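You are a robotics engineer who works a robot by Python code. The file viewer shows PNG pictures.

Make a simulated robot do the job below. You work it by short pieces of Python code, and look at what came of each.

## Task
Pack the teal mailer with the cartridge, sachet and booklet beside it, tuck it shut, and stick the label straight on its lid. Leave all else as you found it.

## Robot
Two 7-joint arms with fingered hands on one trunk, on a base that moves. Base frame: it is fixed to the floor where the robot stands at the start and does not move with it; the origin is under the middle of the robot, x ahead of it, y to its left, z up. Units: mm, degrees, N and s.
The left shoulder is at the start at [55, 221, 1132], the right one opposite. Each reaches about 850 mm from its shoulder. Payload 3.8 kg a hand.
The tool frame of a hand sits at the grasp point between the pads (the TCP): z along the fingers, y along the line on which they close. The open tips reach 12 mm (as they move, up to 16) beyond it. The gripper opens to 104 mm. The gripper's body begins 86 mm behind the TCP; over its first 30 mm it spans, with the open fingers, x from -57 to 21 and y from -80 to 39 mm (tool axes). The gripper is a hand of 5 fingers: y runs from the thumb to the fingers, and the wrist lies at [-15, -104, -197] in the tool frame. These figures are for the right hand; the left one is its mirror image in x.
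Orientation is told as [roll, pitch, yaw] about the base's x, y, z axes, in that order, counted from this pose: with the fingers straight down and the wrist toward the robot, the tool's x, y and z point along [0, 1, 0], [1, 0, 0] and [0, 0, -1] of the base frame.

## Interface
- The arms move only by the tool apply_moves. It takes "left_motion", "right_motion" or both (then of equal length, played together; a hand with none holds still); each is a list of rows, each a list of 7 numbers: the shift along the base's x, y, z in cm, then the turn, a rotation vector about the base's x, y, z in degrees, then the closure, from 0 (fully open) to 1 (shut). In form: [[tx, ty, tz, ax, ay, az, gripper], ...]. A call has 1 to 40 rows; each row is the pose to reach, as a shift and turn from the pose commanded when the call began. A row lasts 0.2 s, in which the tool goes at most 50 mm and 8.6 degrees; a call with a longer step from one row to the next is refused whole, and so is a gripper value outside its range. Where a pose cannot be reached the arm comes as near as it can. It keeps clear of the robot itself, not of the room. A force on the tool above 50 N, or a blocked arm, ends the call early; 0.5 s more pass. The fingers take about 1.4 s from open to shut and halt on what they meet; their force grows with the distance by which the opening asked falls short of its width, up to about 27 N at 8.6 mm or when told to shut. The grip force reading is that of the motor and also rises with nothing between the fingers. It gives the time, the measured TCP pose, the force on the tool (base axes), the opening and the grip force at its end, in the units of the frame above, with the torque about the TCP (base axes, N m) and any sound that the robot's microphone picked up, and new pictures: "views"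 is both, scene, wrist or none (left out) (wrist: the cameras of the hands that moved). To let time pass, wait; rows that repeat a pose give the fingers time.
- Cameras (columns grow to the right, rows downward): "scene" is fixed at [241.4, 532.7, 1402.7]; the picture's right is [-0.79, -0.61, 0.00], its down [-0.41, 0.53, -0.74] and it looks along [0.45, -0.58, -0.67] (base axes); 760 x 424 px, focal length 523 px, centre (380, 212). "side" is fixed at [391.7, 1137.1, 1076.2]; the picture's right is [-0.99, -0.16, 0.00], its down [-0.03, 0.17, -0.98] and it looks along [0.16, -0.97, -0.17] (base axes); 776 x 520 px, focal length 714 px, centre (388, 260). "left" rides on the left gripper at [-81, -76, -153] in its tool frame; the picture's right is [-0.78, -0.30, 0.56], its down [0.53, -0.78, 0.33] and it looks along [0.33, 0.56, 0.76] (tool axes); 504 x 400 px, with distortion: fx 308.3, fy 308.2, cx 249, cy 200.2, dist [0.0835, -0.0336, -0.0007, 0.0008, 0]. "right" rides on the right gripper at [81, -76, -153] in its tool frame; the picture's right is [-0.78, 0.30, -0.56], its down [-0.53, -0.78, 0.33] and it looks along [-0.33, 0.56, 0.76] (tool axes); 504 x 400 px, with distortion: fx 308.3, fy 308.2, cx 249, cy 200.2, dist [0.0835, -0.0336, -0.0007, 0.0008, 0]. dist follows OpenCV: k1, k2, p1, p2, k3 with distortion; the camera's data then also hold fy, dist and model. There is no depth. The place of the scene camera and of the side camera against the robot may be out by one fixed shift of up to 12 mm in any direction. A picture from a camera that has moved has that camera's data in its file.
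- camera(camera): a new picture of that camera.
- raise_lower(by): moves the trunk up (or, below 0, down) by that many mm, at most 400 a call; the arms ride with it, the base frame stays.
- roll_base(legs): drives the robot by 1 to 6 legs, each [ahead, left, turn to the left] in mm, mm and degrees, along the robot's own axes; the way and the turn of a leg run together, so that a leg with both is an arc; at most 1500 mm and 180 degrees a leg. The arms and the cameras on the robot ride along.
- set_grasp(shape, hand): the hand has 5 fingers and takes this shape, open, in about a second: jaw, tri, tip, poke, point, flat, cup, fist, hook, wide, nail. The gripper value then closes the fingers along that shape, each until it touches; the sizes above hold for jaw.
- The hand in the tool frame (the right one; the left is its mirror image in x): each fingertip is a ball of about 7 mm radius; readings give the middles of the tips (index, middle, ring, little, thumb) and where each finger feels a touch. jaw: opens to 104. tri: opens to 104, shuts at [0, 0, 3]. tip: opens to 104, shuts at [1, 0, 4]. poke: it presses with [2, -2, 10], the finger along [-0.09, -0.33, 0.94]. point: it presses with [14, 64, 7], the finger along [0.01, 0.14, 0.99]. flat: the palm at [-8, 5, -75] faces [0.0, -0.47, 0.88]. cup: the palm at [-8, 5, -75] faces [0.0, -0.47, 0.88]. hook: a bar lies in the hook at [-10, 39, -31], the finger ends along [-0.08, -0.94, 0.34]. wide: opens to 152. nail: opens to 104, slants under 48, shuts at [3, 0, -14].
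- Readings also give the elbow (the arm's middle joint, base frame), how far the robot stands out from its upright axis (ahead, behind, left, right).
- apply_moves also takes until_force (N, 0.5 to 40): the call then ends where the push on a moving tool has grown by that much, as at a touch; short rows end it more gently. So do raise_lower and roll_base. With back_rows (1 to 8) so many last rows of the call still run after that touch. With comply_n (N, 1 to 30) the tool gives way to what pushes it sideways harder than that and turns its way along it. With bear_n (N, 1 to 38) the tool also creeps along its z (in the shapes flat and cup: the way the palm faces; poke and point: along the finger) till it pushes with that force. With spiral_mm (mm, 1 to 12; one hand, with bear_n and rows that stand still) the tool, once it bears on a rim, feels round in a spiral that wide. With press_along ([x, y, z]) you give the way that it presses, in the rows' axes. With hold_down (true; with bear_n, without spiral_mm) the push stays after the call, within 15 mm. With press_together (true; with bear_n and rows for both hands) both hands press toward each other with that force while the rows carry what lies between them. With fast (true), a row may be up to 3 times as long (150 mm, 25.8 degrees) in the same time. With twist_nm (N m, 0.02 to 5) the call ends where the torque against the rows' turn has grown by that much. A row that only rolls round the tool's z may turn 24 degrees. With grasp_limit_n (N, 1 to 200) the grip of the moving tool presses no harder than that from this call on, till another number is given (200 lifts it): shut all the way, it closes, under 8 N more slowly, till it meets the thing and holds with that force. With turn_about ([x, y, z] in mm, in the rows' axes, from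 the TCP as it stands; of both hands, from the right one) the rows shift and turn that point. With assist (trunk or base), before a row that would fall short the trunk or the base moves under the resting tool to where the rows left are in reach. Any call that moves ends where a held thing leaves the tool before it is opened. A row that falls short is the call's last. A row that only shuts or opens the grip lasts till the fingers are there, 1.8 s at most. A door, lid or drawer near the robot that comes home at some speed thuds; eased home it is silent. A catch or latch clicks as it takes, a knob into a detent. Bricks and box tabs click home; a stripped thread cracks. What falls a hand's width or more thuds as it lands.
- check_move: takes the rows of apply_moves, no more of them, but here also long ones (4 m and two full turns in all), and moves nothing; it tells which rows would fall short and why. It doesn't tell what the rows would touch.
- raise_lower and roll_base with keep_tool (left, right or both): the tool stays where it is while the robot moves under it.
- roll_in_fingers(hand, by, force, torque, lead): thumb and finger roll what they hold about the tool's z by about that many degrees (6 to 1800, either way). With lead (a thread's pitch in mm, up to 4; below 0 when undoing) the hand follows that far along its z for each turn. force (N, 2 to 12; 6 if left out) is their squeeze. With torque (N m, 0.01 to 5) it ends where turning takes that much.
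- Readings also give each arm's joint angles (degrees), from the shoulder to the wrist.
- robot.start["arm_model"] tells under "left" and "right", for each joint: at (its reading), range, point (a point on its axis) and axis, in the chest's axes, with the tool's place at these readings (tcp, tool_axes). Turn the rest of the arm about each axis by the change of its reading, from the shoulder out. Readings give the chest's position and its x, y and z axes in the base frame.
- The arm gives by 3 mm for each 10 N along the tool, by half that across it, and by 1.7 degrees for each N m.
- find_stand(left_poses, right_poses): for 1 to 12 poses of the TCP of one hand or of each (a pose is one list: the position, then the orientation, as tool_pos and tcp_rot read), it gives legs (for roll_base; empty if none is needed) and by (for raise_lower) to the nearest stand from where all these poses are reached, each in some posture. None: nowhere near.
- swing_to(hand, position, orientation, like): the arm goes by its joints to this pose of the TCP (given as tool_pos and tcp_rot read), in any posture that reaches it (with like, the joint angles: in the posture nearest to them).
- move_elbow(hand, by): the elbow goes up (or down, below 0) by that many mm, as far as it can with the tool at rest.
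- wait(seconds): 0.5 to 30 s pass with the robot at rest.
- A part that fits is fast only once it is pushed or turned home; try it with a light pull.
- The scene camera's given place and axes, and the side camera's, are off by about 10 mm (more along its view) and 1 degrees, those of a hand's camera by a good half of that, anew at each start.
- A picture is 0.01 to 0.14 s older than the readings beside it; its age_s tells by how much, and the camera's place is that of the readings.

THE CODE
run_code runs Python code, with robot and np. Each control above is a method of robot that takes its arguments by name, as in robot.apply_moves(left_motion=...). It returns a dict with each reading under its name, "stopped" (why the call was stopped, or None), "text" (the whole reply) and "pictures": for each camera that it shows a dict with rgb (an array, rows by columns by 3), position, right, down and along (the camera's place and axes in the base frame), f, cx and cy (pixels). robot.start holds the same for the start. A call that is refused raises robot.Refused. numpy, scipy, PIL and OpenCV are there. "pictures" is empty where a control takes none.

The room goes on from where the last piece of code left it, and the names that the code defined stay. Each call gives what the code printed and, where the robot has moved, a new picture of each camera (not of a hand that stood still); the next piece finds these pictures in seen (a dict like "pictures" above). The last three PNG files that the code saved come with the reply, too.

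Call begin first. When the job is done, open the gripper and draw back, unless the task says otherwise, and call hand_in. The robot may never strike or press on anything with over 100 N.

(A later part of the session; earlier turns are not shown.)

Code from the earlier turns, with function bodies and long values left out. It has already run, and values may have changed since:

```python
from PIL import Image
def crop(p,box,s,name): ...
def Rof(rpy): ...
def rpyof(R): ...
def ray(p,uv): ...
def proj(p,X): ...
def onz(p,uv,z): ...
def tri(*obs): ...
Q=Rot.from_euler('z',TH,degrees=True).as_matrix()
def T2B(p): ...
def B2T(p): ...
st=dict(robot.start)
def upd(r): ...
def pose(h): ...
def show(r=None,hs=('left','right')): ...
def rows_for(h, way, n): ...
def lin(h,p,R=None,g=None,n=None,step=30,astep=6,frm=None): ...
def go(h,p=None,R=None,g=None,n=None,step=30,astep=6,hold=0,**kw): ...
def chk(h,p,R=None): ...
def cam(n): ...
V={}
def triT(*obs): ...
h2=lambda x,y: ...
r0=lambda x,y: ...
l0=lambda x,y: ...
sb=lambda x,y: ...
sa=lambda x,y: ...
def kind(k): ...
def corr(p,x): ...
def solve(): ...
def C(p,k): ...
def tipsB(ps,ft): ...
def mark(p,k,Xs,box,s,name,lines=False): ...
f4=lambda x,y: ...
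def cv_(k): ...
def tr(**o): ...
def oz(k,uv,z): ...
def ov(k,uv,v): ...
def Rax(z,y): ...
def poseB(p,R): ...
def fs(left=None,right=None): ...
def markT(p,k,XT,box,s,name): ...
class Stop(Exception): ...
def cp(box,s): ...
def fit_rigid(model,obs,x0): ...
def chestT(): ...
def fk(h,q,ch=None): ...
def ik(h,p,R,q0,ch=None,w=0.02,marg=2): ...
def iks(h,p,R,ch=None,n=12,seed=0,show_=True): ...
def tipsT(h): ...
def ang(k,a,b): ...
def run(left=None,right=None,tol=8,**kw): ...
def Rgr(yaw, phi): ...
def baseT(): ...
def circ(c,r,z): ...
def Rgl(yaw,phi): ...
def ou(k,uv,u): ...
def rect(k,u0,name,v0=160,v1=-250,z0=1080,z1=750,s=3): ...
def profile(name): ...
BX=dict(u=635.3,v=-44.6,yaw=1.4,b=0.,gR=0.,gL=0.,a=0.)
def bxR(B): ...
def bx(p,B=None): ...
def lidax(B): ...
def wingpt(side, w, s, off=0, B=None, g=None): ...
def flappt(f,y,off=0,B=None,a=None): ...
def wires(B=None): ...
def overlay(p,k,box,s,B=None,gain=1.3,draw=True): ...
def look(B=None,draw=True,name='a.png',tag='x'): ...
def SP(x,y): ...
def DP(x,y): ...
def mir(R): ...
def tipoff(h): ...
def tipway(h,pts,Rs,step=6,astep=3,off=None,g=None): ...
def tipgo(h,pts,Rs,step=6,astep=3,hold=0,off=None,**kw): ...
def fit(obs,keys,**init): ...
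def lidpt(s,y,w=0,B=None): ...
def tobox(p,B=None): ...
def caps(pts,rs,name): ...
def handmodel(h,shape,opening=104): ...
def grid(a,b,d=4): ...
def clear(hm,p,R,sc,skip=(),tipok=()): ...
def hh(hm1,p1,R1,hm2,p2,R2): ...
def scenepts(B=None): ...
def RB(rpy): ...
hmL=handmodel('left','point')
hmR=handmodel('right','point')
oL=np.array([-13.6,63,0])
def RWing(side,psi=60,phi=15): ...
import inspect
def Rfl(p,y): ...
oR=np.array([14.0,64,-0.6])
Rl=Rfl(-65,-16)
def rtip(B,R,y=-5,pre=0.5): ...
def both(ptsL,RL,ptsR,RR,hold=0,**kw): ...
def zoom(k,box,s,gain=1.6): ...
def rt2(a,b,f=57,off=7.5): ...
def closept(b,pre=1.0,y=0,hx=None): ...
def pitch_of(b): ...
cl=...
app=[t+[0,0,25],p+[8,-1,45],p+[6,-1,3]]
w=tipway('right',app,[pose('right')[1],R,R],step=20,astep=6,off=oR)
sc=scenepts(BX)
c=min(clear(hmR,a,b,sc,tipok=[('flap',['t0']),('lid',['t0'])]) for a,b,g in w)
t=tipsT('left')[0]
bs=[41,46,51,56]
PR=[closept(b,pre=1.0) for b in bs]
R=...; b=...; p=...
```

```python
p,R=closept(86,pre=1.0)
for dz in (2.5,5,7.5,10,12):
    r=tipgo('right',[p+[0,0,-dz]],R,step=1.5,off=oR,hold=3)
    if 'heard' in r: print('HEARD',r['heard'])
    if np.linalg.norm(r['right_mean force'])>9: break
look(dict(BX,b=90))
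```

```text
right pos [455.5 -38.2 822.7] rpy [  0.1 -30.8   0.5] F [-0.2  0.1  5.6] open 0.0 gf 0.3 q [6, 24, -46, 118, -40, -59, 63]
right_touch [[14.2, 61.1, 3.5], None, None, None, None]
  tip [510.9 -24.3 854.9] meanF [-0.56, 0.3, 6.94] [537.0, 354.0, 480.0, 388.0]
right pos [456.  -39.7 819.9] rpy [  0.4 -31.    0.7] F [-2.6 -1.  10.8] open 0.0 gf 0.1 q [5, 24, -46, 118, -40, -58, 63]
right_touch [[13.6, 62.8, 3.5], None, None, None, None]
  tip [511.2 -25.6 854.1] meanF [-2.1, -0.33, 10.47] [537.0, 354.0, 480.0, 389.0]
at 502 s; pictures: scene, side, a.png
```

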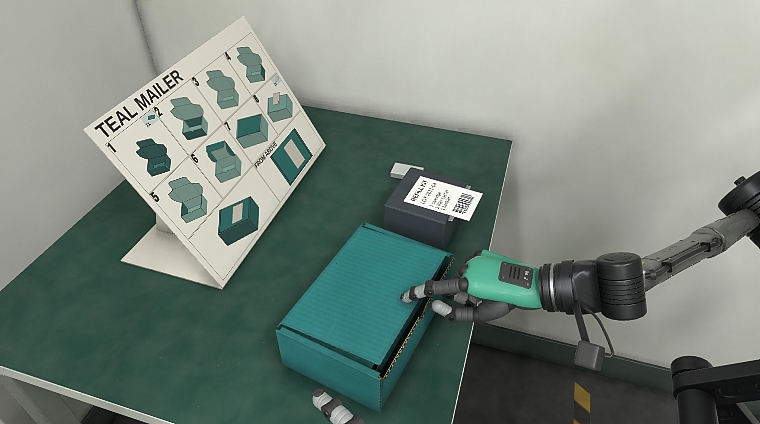

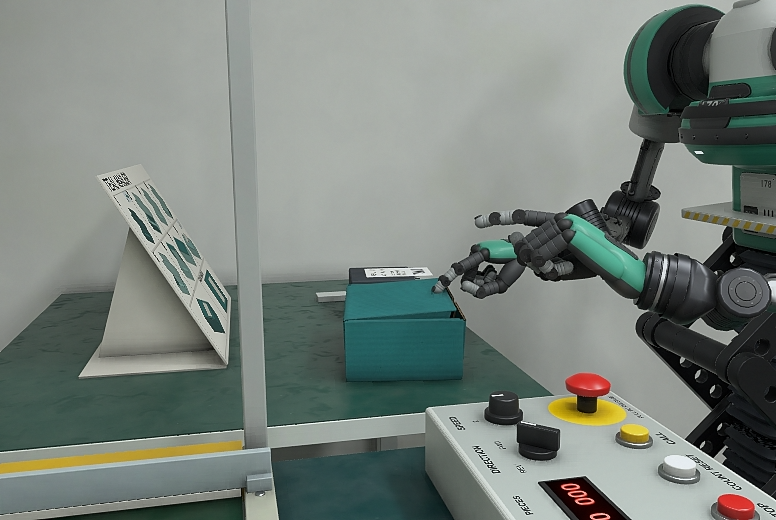

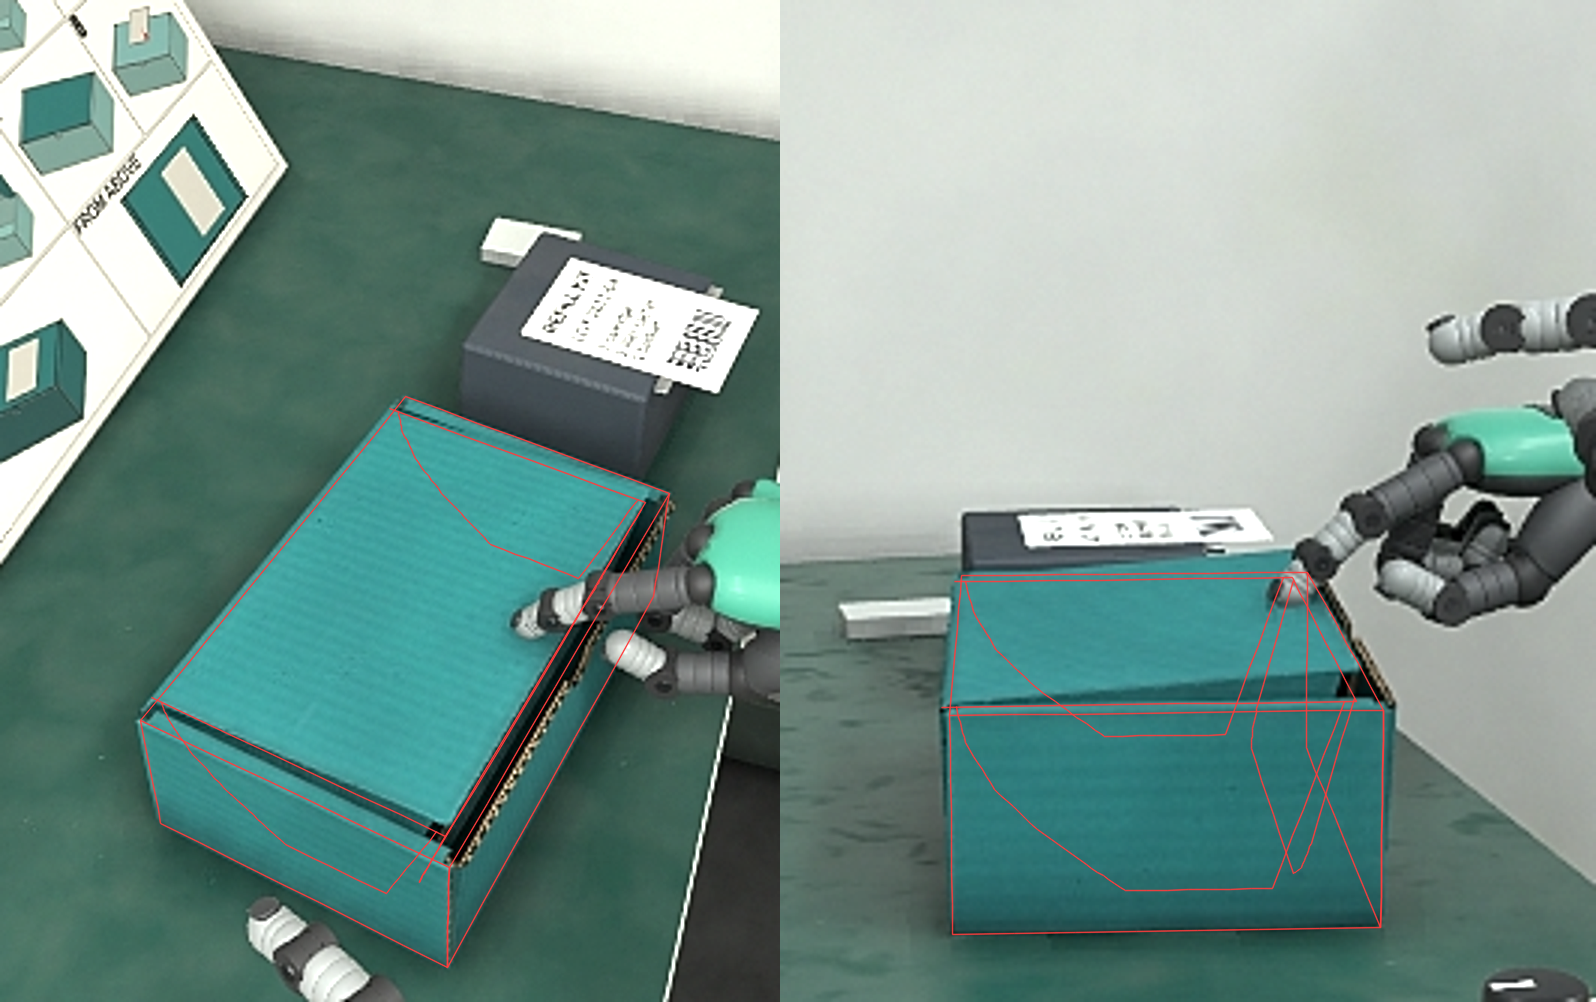

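```python
p,R=closept(82,pre=1.0)
r=tipgo('right',[p],R,step=2,off=oR,hold=4)
print(list(V.keys()))
look(dict(BX,b=82),tag='y')
```

```text
right pos [456.8 -39.5 826.8] rpy [ -0.2 -29.2   0.8] F [0.3 1.8 3.3] open 95.8 gf 0.0 q [7, 24, -46, 119, -37, -61, 60]
right_touch [[12.6, 58.7, 5.0], None, None, None, None]
  tip [510.  -25.5 856.6] meanF [1.02, 1.67, 4.12] [538.0, 354.0, 480.0, 388.0]
['R0', 'L0', 'R1', 'L1', 'R2', 'R3', 'R4', 'S4', 'D4', 'R5', 'R6', 'S6', 'D6', 'R7', 'S7', 'D7', 'S', 'D', 'R8', 'R9', 'R10', 'R11', 'R12', 'R13', 'R14', 'S14', 'D14', 'R15', 'S15', 'D15', 'R16', 'R17', 'R18', 'S19', 'D19', 'R20', 'R21', 'R22', 'R23', 'R24', 'Dx', 'Sx', 'Sy', 'Dy', 'Rx', 'Lx']
at 504 s; pictures: scene, right, side, a.png
```

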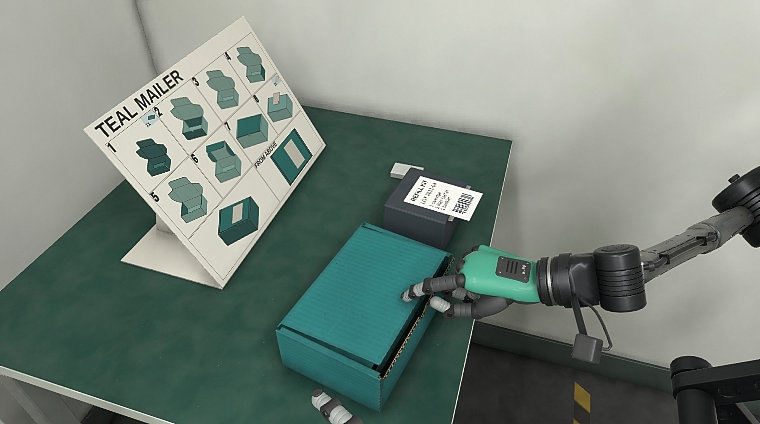

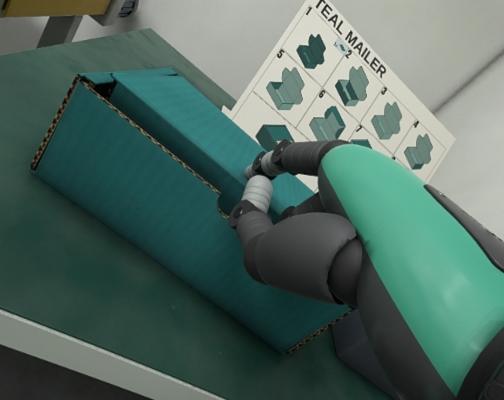

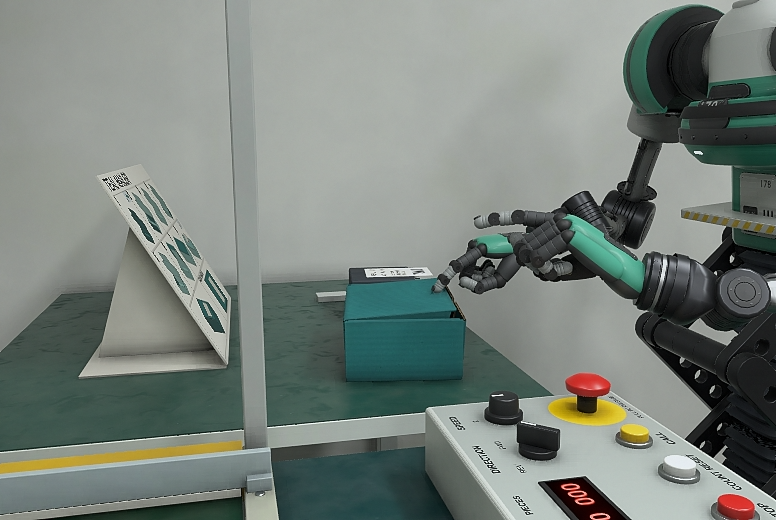

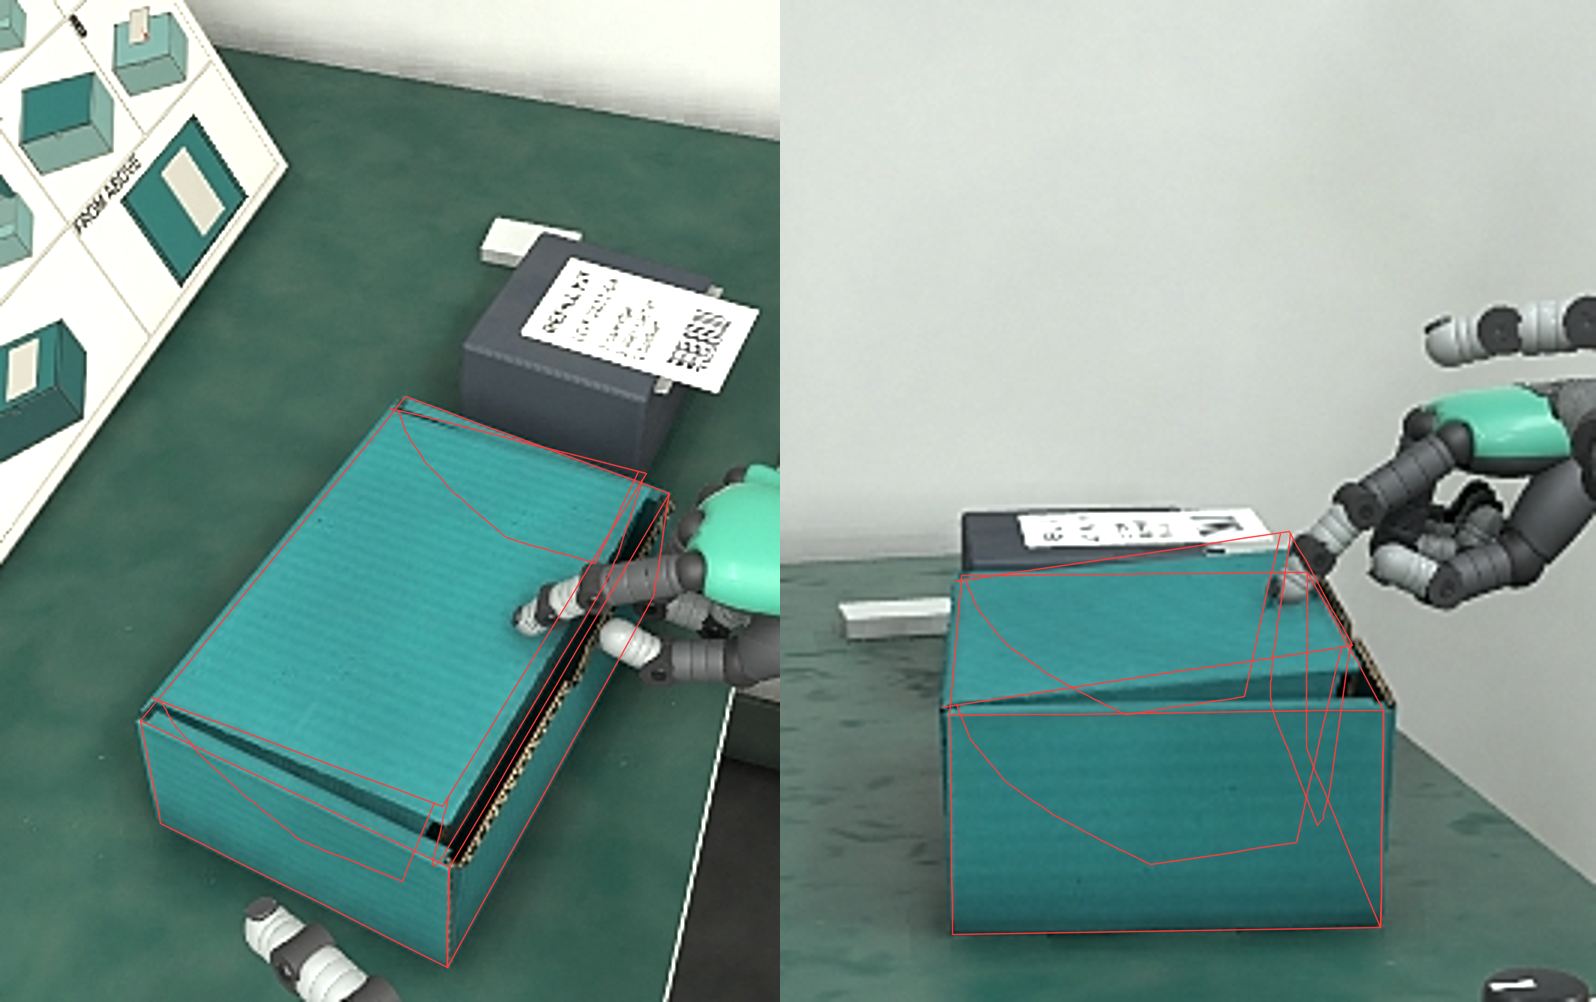

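```python
PR=[closept(b,pre=1.0) for b in (80,74,68,62)]
r=tipgo('right',[p for p,R in PR],[R for p,R in PR],step=4,off=oR,hold=4)
look(dict(BX,b=62),tag='y')
V['Rz']=cam('right')
cs=[zoom(k,(0,0,504,400),1.05,1.3) for k in ('R22','R23','R24')]
Image.fromarray(np.hstack(cs)).save('b.png')
```

```text
right pos [472.9 -44.6 872.8] rpy [ -0.3 -31.1   0.7] F [-0.4  0.4  0.4] open 95.8 gf 0.1 q [10, 24, -44, 123, -33, -65, 56]
  tip [527.1 -30.  905.7] meanF [-0.17, 0.21, 0.15] [539.0, 354.0, 480.0, 385.0]
at 508 s; pictures: scene, right, side, a.png, b.png
```

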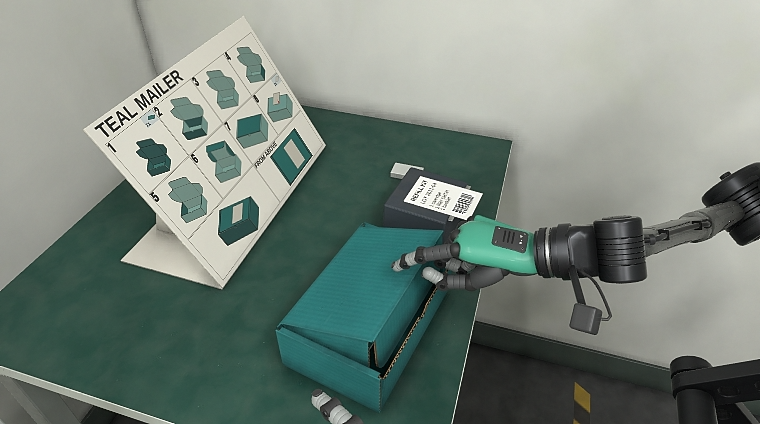

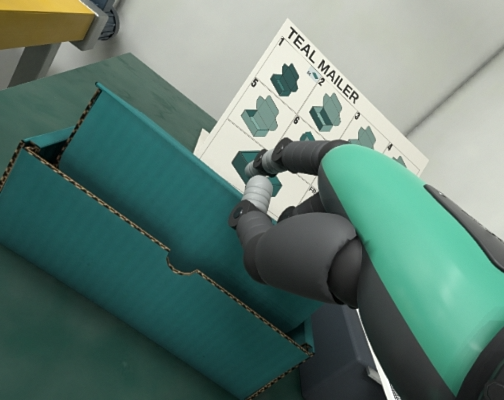

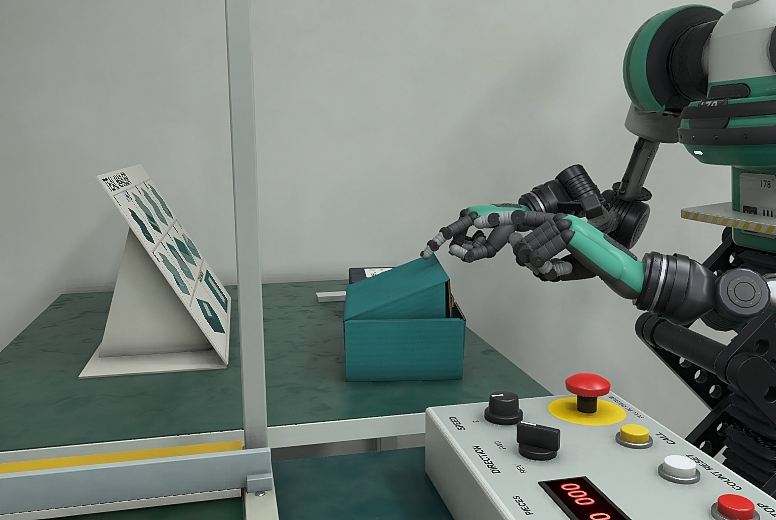

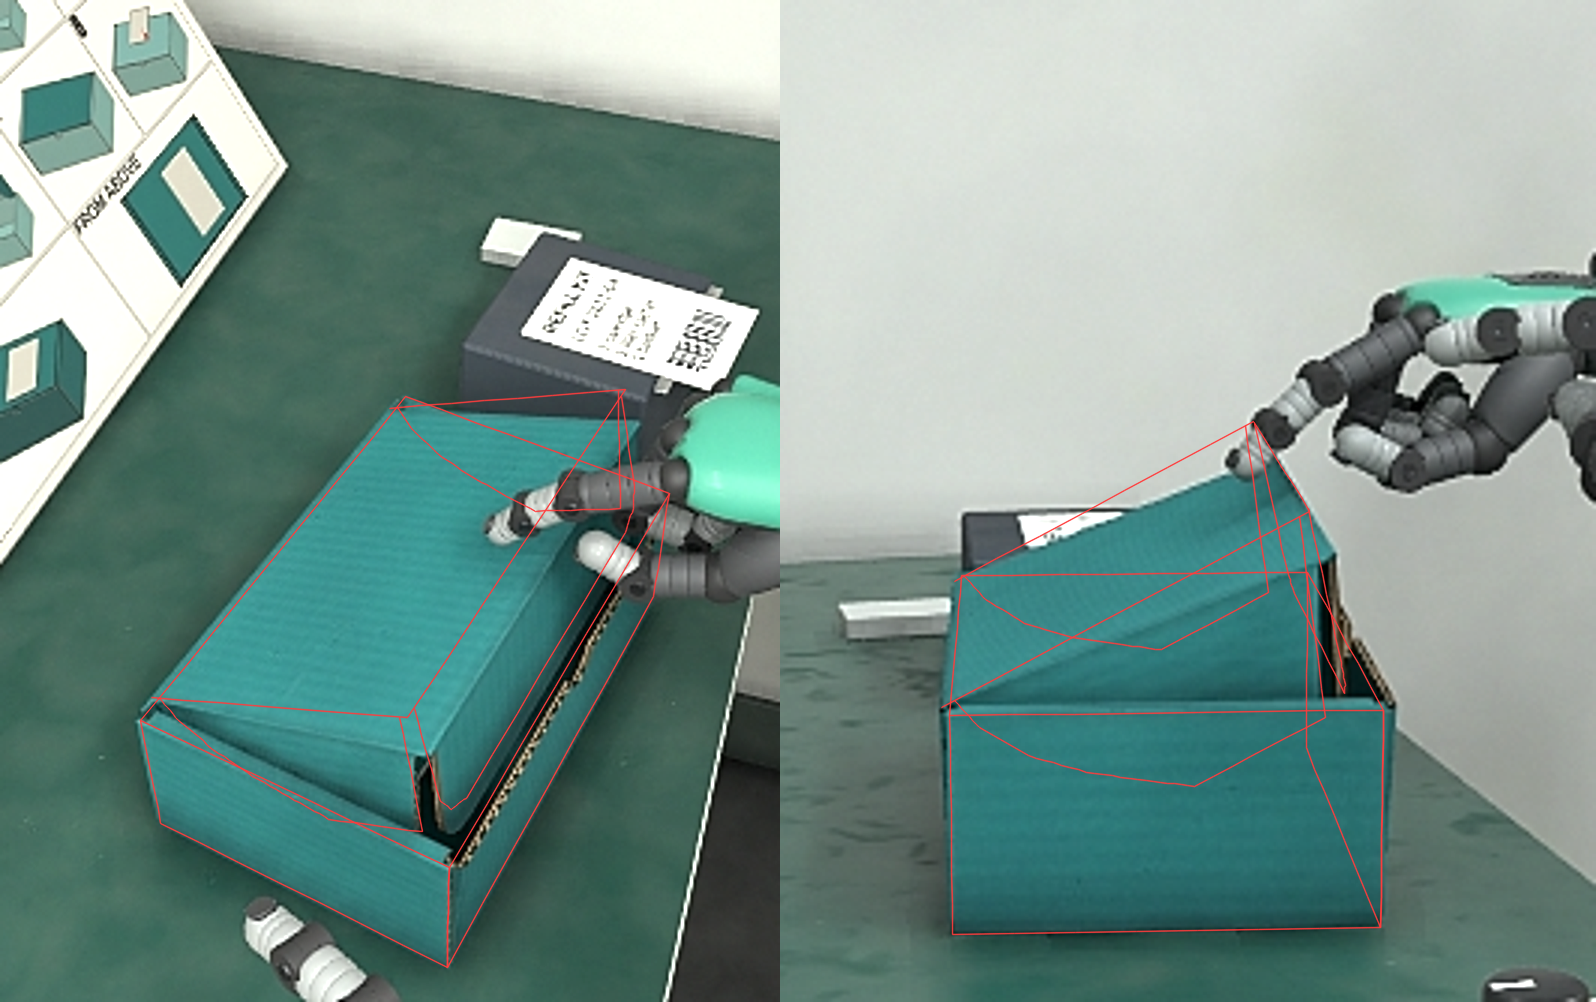

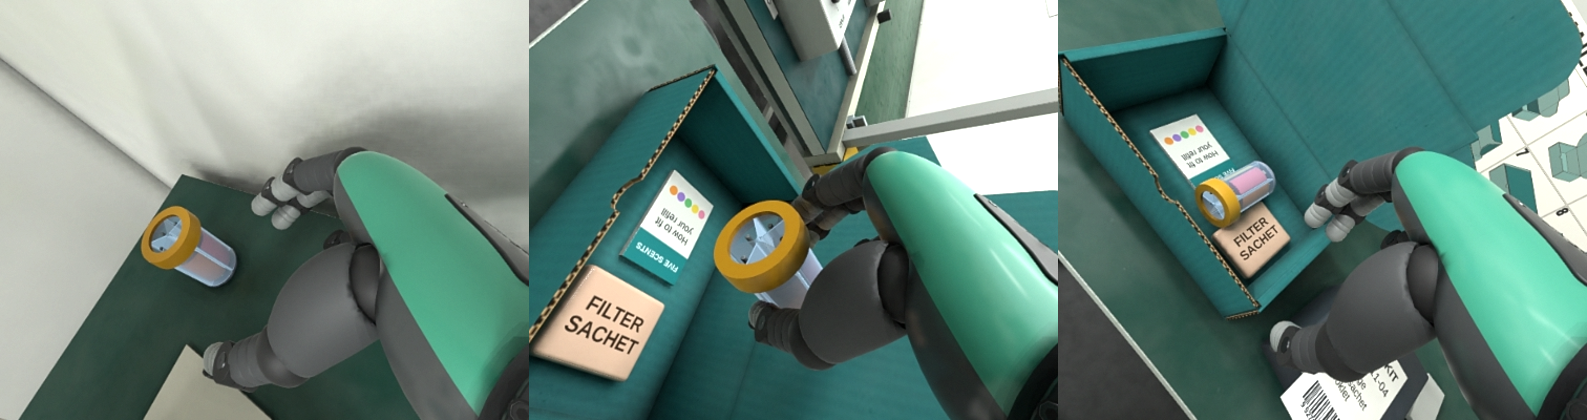

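```python
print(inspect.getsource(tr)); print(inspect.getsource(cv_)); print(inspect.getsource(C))
p1,R1=pose('right')
def fake(pT,rpy,ref='Rz'):
    R2=Rof(rpy); M=Q@R2@R1.T@Q.T; c=dict(V[ref])
    c['position']=T2B(pT)+M@(np.array(V[ref]['position'])-T2B(p1))
    for k in('right','down','along'): c[k]=M@np.array(V[ref][k])
    return c
V['Rf']=fake([520.2,-50.1,922.6],[-0.3,-33.4,0.8])
x=tr(Rf=(214,356),Sx=SP(457,535)); print(x, tobox(x))
for z in (772,776,780,784):
    print(z,[tobox(oz('Sx',uv,z)).tolist() for uv in (SP(457,535),SP(575,569),SP(535,645))])
Image.fromarray(np.hstack([zoom('R24',(130,160,270,300),5.5,1.3),zoom('R23',(0,230,140,370),5.5,1.3)])).save('a.png')
```

```text
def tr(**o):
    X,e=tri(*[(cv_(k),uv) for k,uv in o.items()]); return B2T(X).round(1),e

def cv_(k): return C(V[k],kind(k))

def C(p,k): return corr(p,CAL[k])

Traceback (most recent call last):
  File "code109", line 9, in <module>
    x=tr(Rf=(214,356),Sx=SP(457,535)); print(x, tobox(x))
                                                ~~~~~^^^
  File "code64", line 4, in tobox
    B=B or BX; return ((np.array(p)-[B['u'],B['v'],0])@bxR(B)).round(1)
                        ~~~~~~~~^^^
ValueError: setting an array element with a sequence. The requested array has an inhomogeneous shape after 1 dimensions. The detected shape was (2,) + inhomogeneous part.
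at 508 s; pictures: none, as the robot has not moved
```

```python
x,e=tr(Rf=(214,356),Sx=SP(457,535)); print(x,e, tobox(x))
for z in (772,776,780,784):
    print(z,[tobox(oz('Sx',uv,z)).tolist() for uv in (SP(457,535),SP(575,569),SP(535,645))])
Image.fromarray(np.hstack([zoom('R24',(130,160,270,300),5.5,1.3),zoom('R23',(0,230,140,370),5.5,1.3)])).save('a.png')
```

```text
[ 580.8 -134.6  774.7] [1.4, 1.4] [-43.4 -96.7 774.7]
772 [[-43.2, -97.3, 772.0], [-109.5, -105.3, 772.0], [-112.6, -49.1, 772.0]]
776 [[-44.8, -93.9, 776.0], [-110.7, -101.9, 776.0], [-113.7, -46.2, 776.0]]
780 [[-46.5, -90.6, 780.0], [-112.0, -98.6, 780.0], [-115.1, -43.1, 780.0]]
784 [[-48.1, -87.3, 784.0], [-113.1, -95.2, 784.0], [-116.2, -40.2, 784.0]]
at 508 s; pictures: a.png
```

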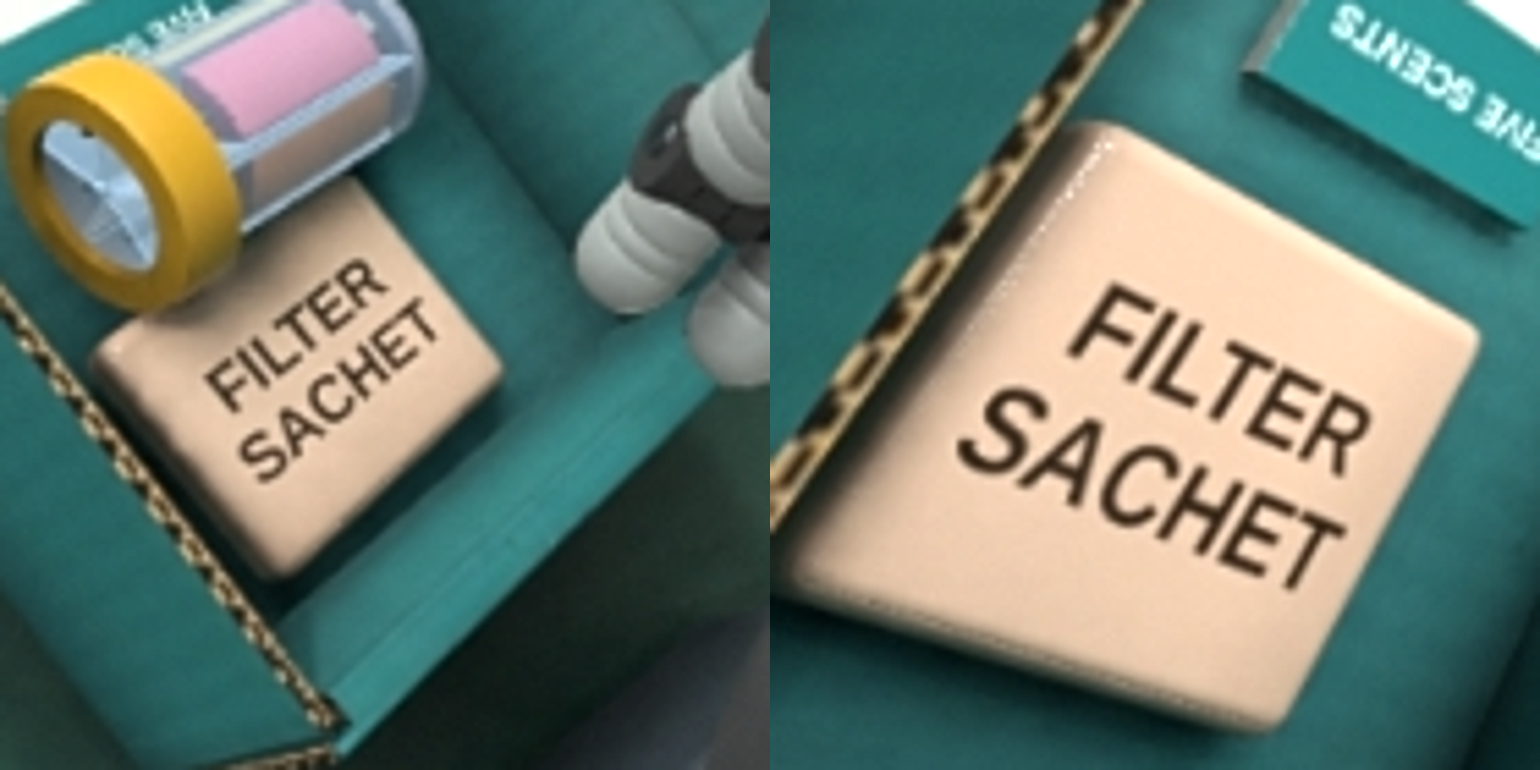

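```python
fit([('Sy','cL',SP(432,755)),('Sy','cR',SP(638,422)),('Dy','cL',DP(1335,553))],['b'],b=68,hx=3)
def openpt(b,a=121,f=26,y=-15,yaw=25):
    B=dict(BX,b=b,a=a); R=Rfl(float(np.interp(b,[-30,0,40,68],[-15,-28,-50,-58])),yaw)
    return flappt(f,y,8.5,B),R,B
for pl,yl,Y in ((-35,-30,35),(-40,-40,35),(-30,-40,40),(-45,-35,45)):
    Rl=Rfl(pl,yl); tl=bx([-152.5,Y,839.2+7]); pl_=tl-Rl@oL
    print(pl,yl,Y,clear(hmL,pl_,Rl,scenepts(BX),tipok=[('walls',['t0'])]))
    o=[]
    for b in (68,55,40,20,0,-30):
        p,R,B=openpt(b); o.append((hh(hmL,pl_,Rl,hmR,p-R@oR,R)[0],clear(hmR,p-R@oR,R,scenepts(B),tipok=[('flap',['t0']),('lid',['t0'])])))
    print('   ',o)
```

```text
{'u': np.float64(639.2), 'v': -46.2, 'yaw': -9.3, 'b': 69.9, 'gR': 93.9, 'gL': 90.4, 'a': 105.5, 'hx': 3} res [2.2 1.4 2.2]
-35 -30 35 (7.5, 'flap', 't0')
    [(42.2, (4.1, 'walls', 'f2')), (59.1, (14.6, 'flap', 'f0')), (78.9, (15.8, 'flap', 'f0')), (114.7, (16.4, 'flap', 'f2')), (153.7, (16.9, 'flap', 'f0')), (194.4, (10.6, 'wingR', 'f3'))]
-40 -40 35 (4.1, 'walls', 'f2')
    [(42.2, (4.1, 'walls', 'f2')), (61.1, (14.6, 'flap', 'f0')), (81.5, (15.8, 'flap', 'f0')), (118.1, (16.4, 'flap', 'f2')), (156.7, (16.9, 'flap', 'f0')), (198.9, (10.6, 'wingR', 'f3'))]
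-30 -40 40 (7.4, 'flap', 't0')
    [(46.8, (4.1, 'walls', 'f2')), (64.1, (14.6, 'flap', 'f0')), (82.4, (15.8, 'flap', 'f0')), (116.9, (16.4, 'flap', 'f2')), (154.5, (16.9, 'flap', 'f0')), (193.5, (10.6, 'wingR', 'f3'))]
-45 -35 45 (6.3, 'walls', 'f2')
    [(51.3, (4.1, 'walls', 'f2')), (68.2, (14.6, 'flap', 'f0')), (90.0, (15.8, 'flap', 'f0')), (125.5, (16.4, 'flap', 'f2')), (163.4, (16.9, 'flap', 'f0')), (205.7, (10.6, 'wingR', 'f3'))]
at 508 s; pictures: none, as the robot has not moved
```

```python
def openpt(b,a=121,f=26,y=-15,yaw=15):
    B=dict(BX,b=b,a=a); R=Rfl(float(np.interp(b,[-30,0,40,70],[-15,-28,-48,-52])),yaw)
    return flappt(f,y,8.5,B),R,B
sc=scenepts(BX)
p,R,B=openpt(70,a=105.5); p0=p+bxR(BX)@np.array([-14,0,2.])
t=tipsT('right')[0]
wr=tipway('right',[t+bxR(BX)@np.array([-50,-10,10.]),p0],R,step=15,astep=5,off=oR)
print(min(clear(hmR,a,b,sc) for a,b,g in wr), clear(hmR,p-R@oR,R,sc,tipok=[('flap',['t0'])]))
Rl=Rfl(-32,-28); tl=bx([-152.5,38,839.2+7])
ptsL=[bx([-175,130,930]),bx([-160,42,880]),tl+[0,0,6]]
wl=tipway('left',ptsL,Rl,step=20,astep=6,off=oL)
print(min(clear(hmL,a,b,sc,tipok=[('walls',['t0'])]) for a,b,g in wl),min(hh(hmL,a,b,hmR,wr[-1][0],wr[-1][1]) for a,b,g in wl))
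print(robot.check_move(right_motion=rows_for('right',wr,len(wr)))['text'][:200]); print(robot.check_move(left_motion=rows_for('left',wl,len(wl)))['text'][:200])
```

```text
(12.1, 'lid', 't0') (15.2, 'walls', 't0')
(8.0, 'flap', 't0') (40.9, 't0', 't0')
every row is in reach
right fingertips at the last pose, as now bent (base frame): [[463.0, 136.0, 864.0], [394.0, 75.0, 845.0], [395.0, 59.0, 845.0], [397.0, 47.0, 848.0], [424.0, 121.0, 855.0]]
every row is in reach
left fingertips at the last pose, as now bent (base frame): [[457.0, 189.0, 851.0], [378.0, 237.0, 863.0], [378.0, 254.0, 866.0], [378.0, 266.0, 870.0], [415.0, 197.0, 857.0]]
at 508 s; pictures: scene, side
```

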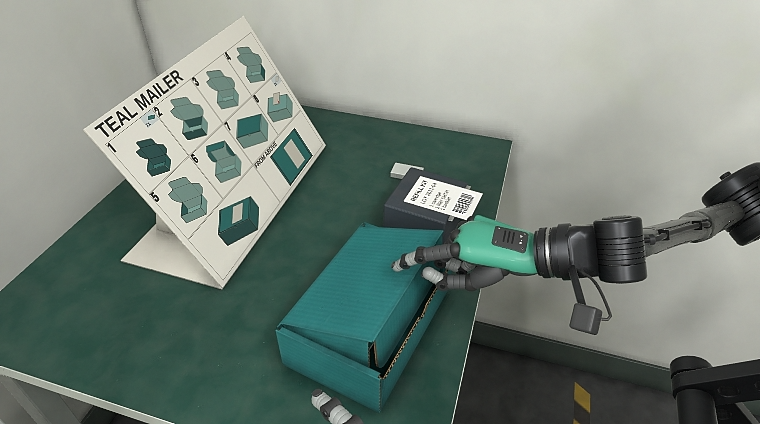

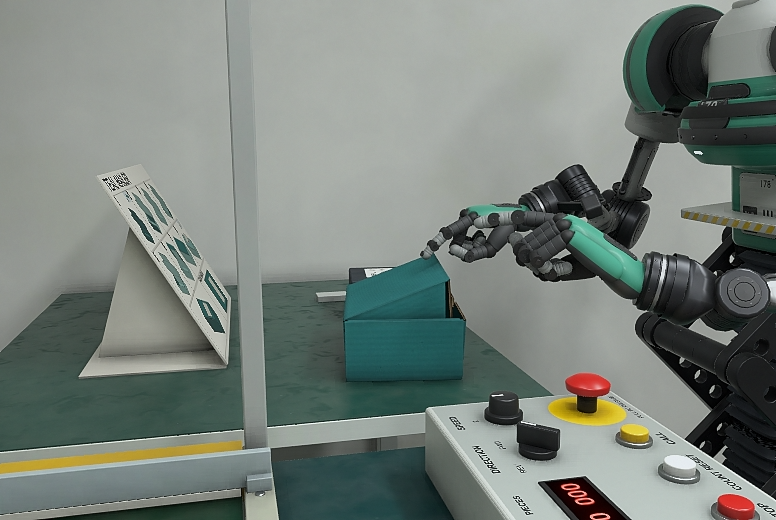

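```python
run(right=wr+[wr[-1]]*2); run(left=wl+[wl[-1]]*2)
print(tobox(tipsT('left')[0]),tobox(tipsT('right')[0]),st['stands out'])
look()
```

```text
right pos [444.2 -53.4 814.4] rpy [  0.2 -52.3   5.5] F [-0.7 -0.3 -0.5] open 95.8 gf 0.0 q [-1, 31, -49, 111, -81, -47, 100]
left pos [459.9  59.8 818.2] rpy [  0.3 -32.  -37.7] F [-0.9 -0.2 -0.3] open 0.0 gf 0.0 q [10, 42, -40, 116, 11, -22, 24]
[-153.9   38.2  850.9] [-157.4  -15.5  864.7] [507.0, 354.0, 481.0, 427.0]
at 514 s; pictures: scene, right, left, side, a.png
```

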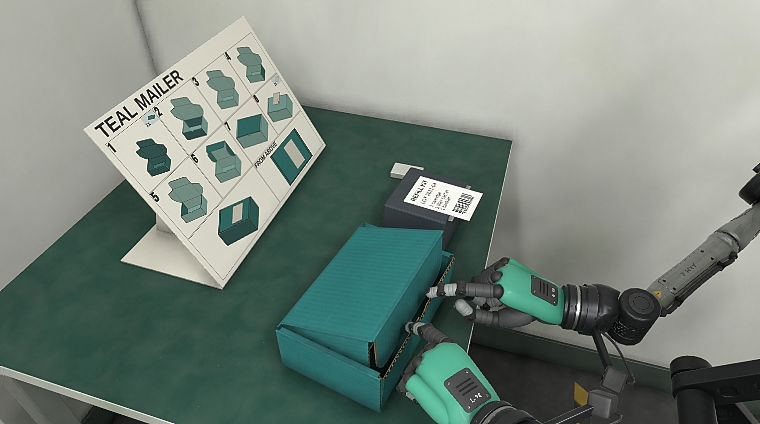

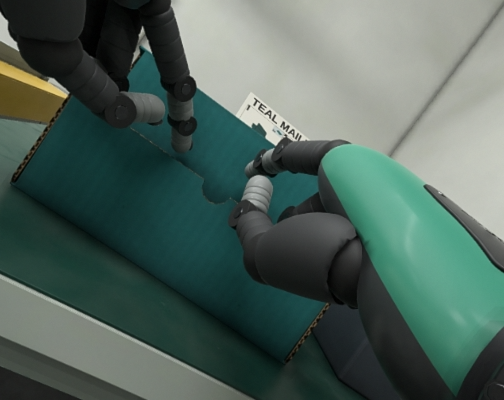

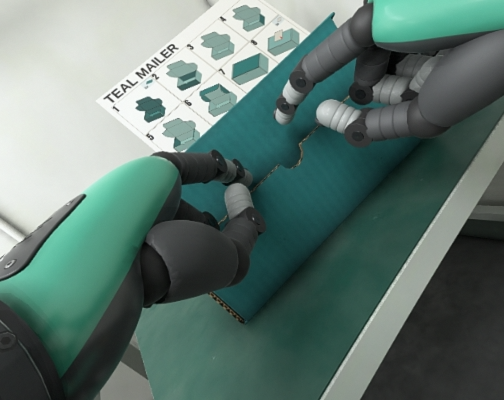

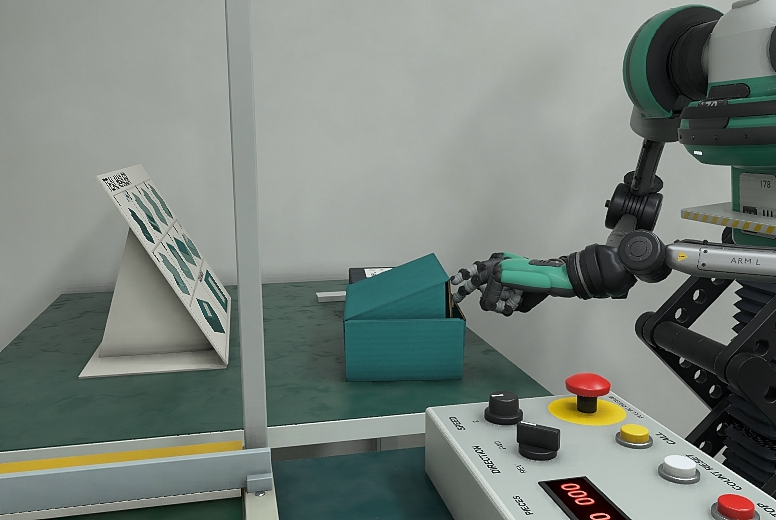

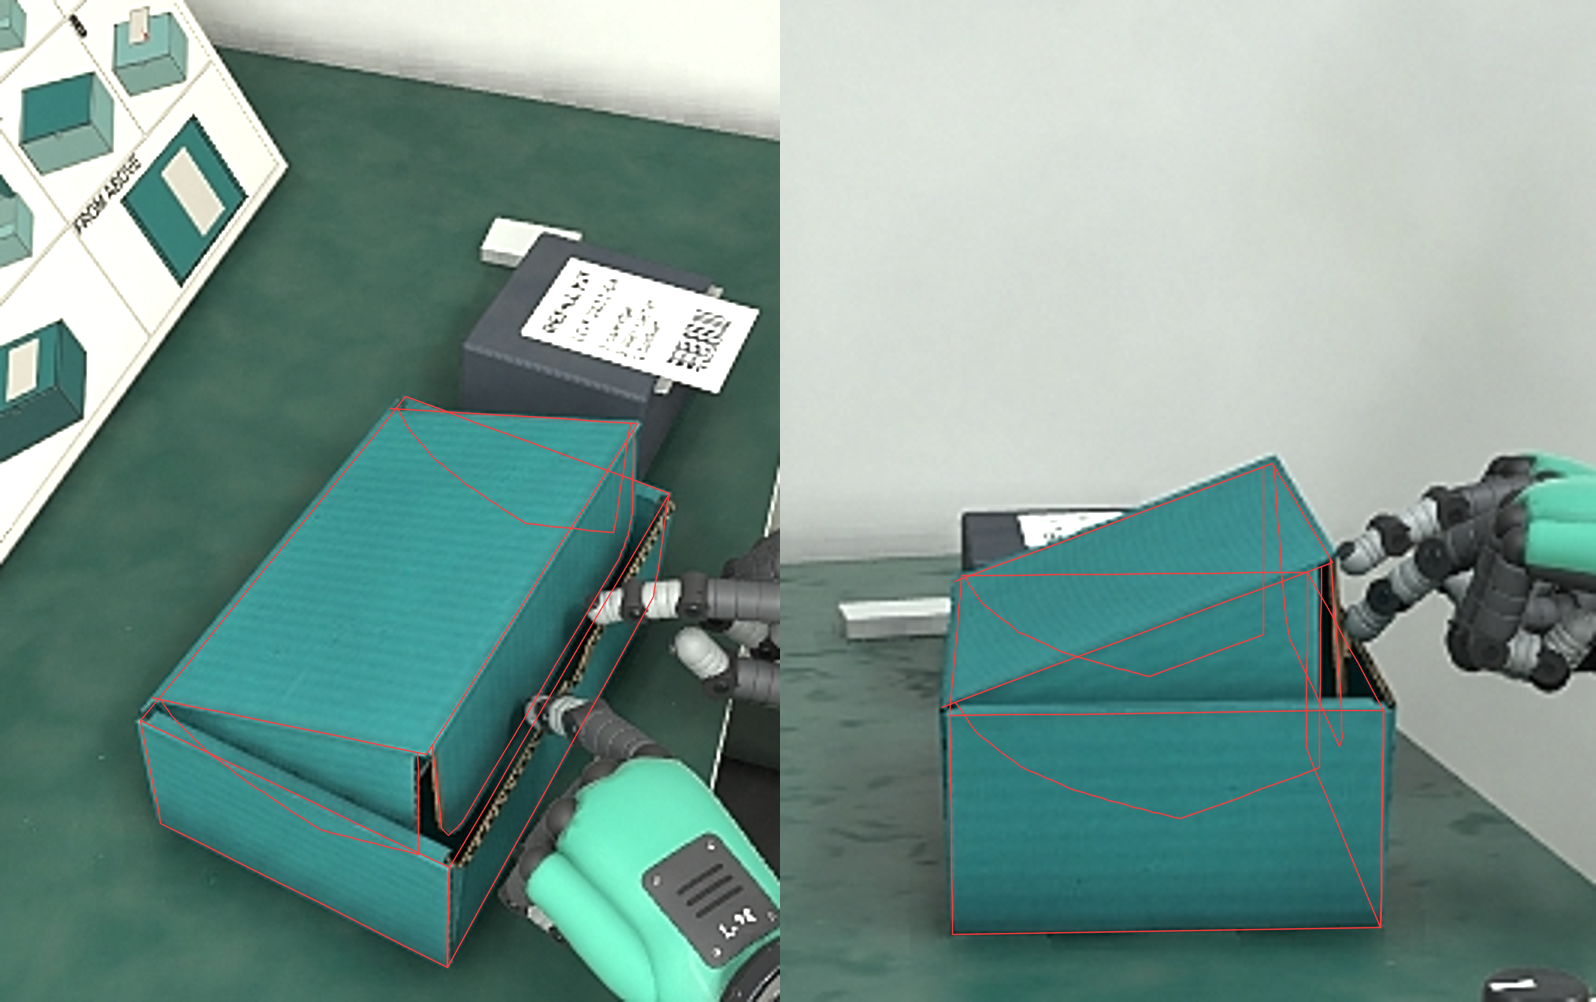

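```python
V['Lx']=cam('left')
print([tobox(oz('Sx',uv,839.2)).tolist() for uv in (SP(462,857),SP(497,795),SP(640,553),SP(668,507))],[tobox(oz('Lx',uv,839.2)).tolist() for uv in ((262,181),(310,133))])
Xr=np.mean([tobox(oz('Sx',uv,839.2))[0] for uv in (SP(462,857),SP(497,795),SP(640,553),SP(668,507))]); print(Xr)
tl=bx([Xr+1,38,839.2+7])
tipgo('left',[tl+[0,0,3]],Rl,step=2,off=oL,hold=1)
p,R_=pose('left')
r=run(left=[(p,R_,0)]*10,bear_n=6,press_along=[0,0,-1],hold_down=True)
print(tobox(tipsT('left')[0]),r['text'][:200],r.get('left_touch'),B2T(r['left_mean force']))
```

```text
[[-153.0, 111.9, 839.2], [-152.6, 79.6, 839.2], [-153.3, -72.9, 839.2], [-153.8, -107.7, 839.2]] [[-150.1, 28.5, 839.2], [-149.7, -25.3, 839.2]]
-153.175
left pos [460.9  59.1 815.7] rpy [ -0.1 -31.7 -36.9] F [-0.3  0.1  0. ] open 0.0 gf 0.0 q [10, 42, -40, 116, 11, -23, 25]
  tip [495.2  16.  848.2] meanF  [509.0, 354.0, 479.0, 427.0]
left pos [460.2  59.7 806.2] rpy [ -0.4 -32.3 -36.8] F [ 0.2 -1.4  4. ] open 0.0 gf 0.0 q [9, 41, -40, 114, 10, -20, 24]
left_touch [[-14.8, 59.1, -3.4], None, None, None, None]
[-153.3   38.9  839.3] time: 517.0
left_tool_pos: [410.1, 217.1, 806.2]
left_tcp_rot: [-0.4, -32.3, -16.3]
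left_wrist_force: [0.7, -1.2, 4.0]
left_mean force: [0.48, 0.12, 2.22]
left_still pressing with: 6
left_torque: [-0. [[-14.8, 59.1, -3.4], None, None, None, None] [ 0.5 -0.1  2.2]
at 517 s; pictures: scene, left, side
```

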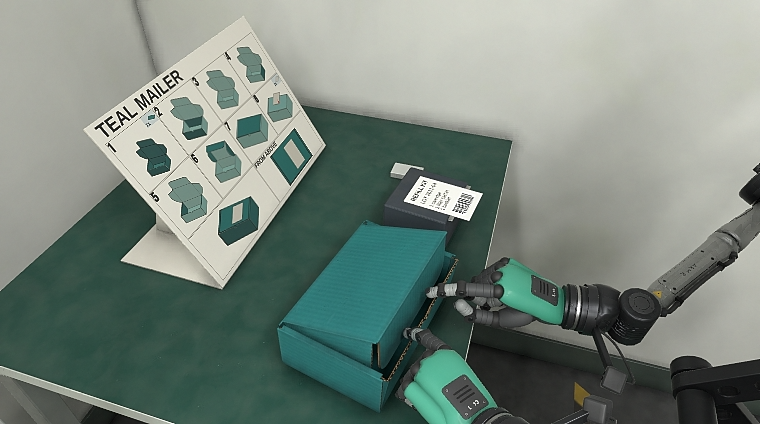

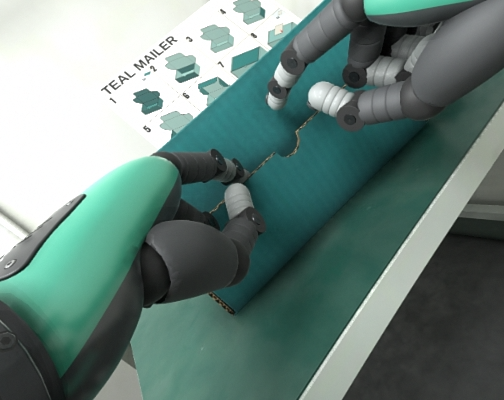

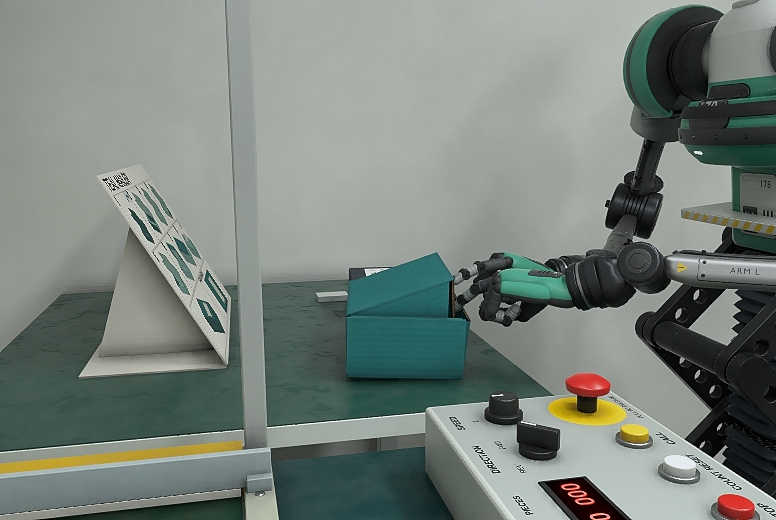

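```python
r=upd(robot.wait(seconds=0.6)); print(B2T(r['left_mean force']),r.get('left_touch'),tobox(tipsT('left')[0]))
look()
```

```text
[ 0.9 -0.3  4.6] [[-15.2, 59.1, -4.0], None, None, None, None] [-152.2   39.6  836.7]
at 518 s; pictures: scene, side, a.png
```

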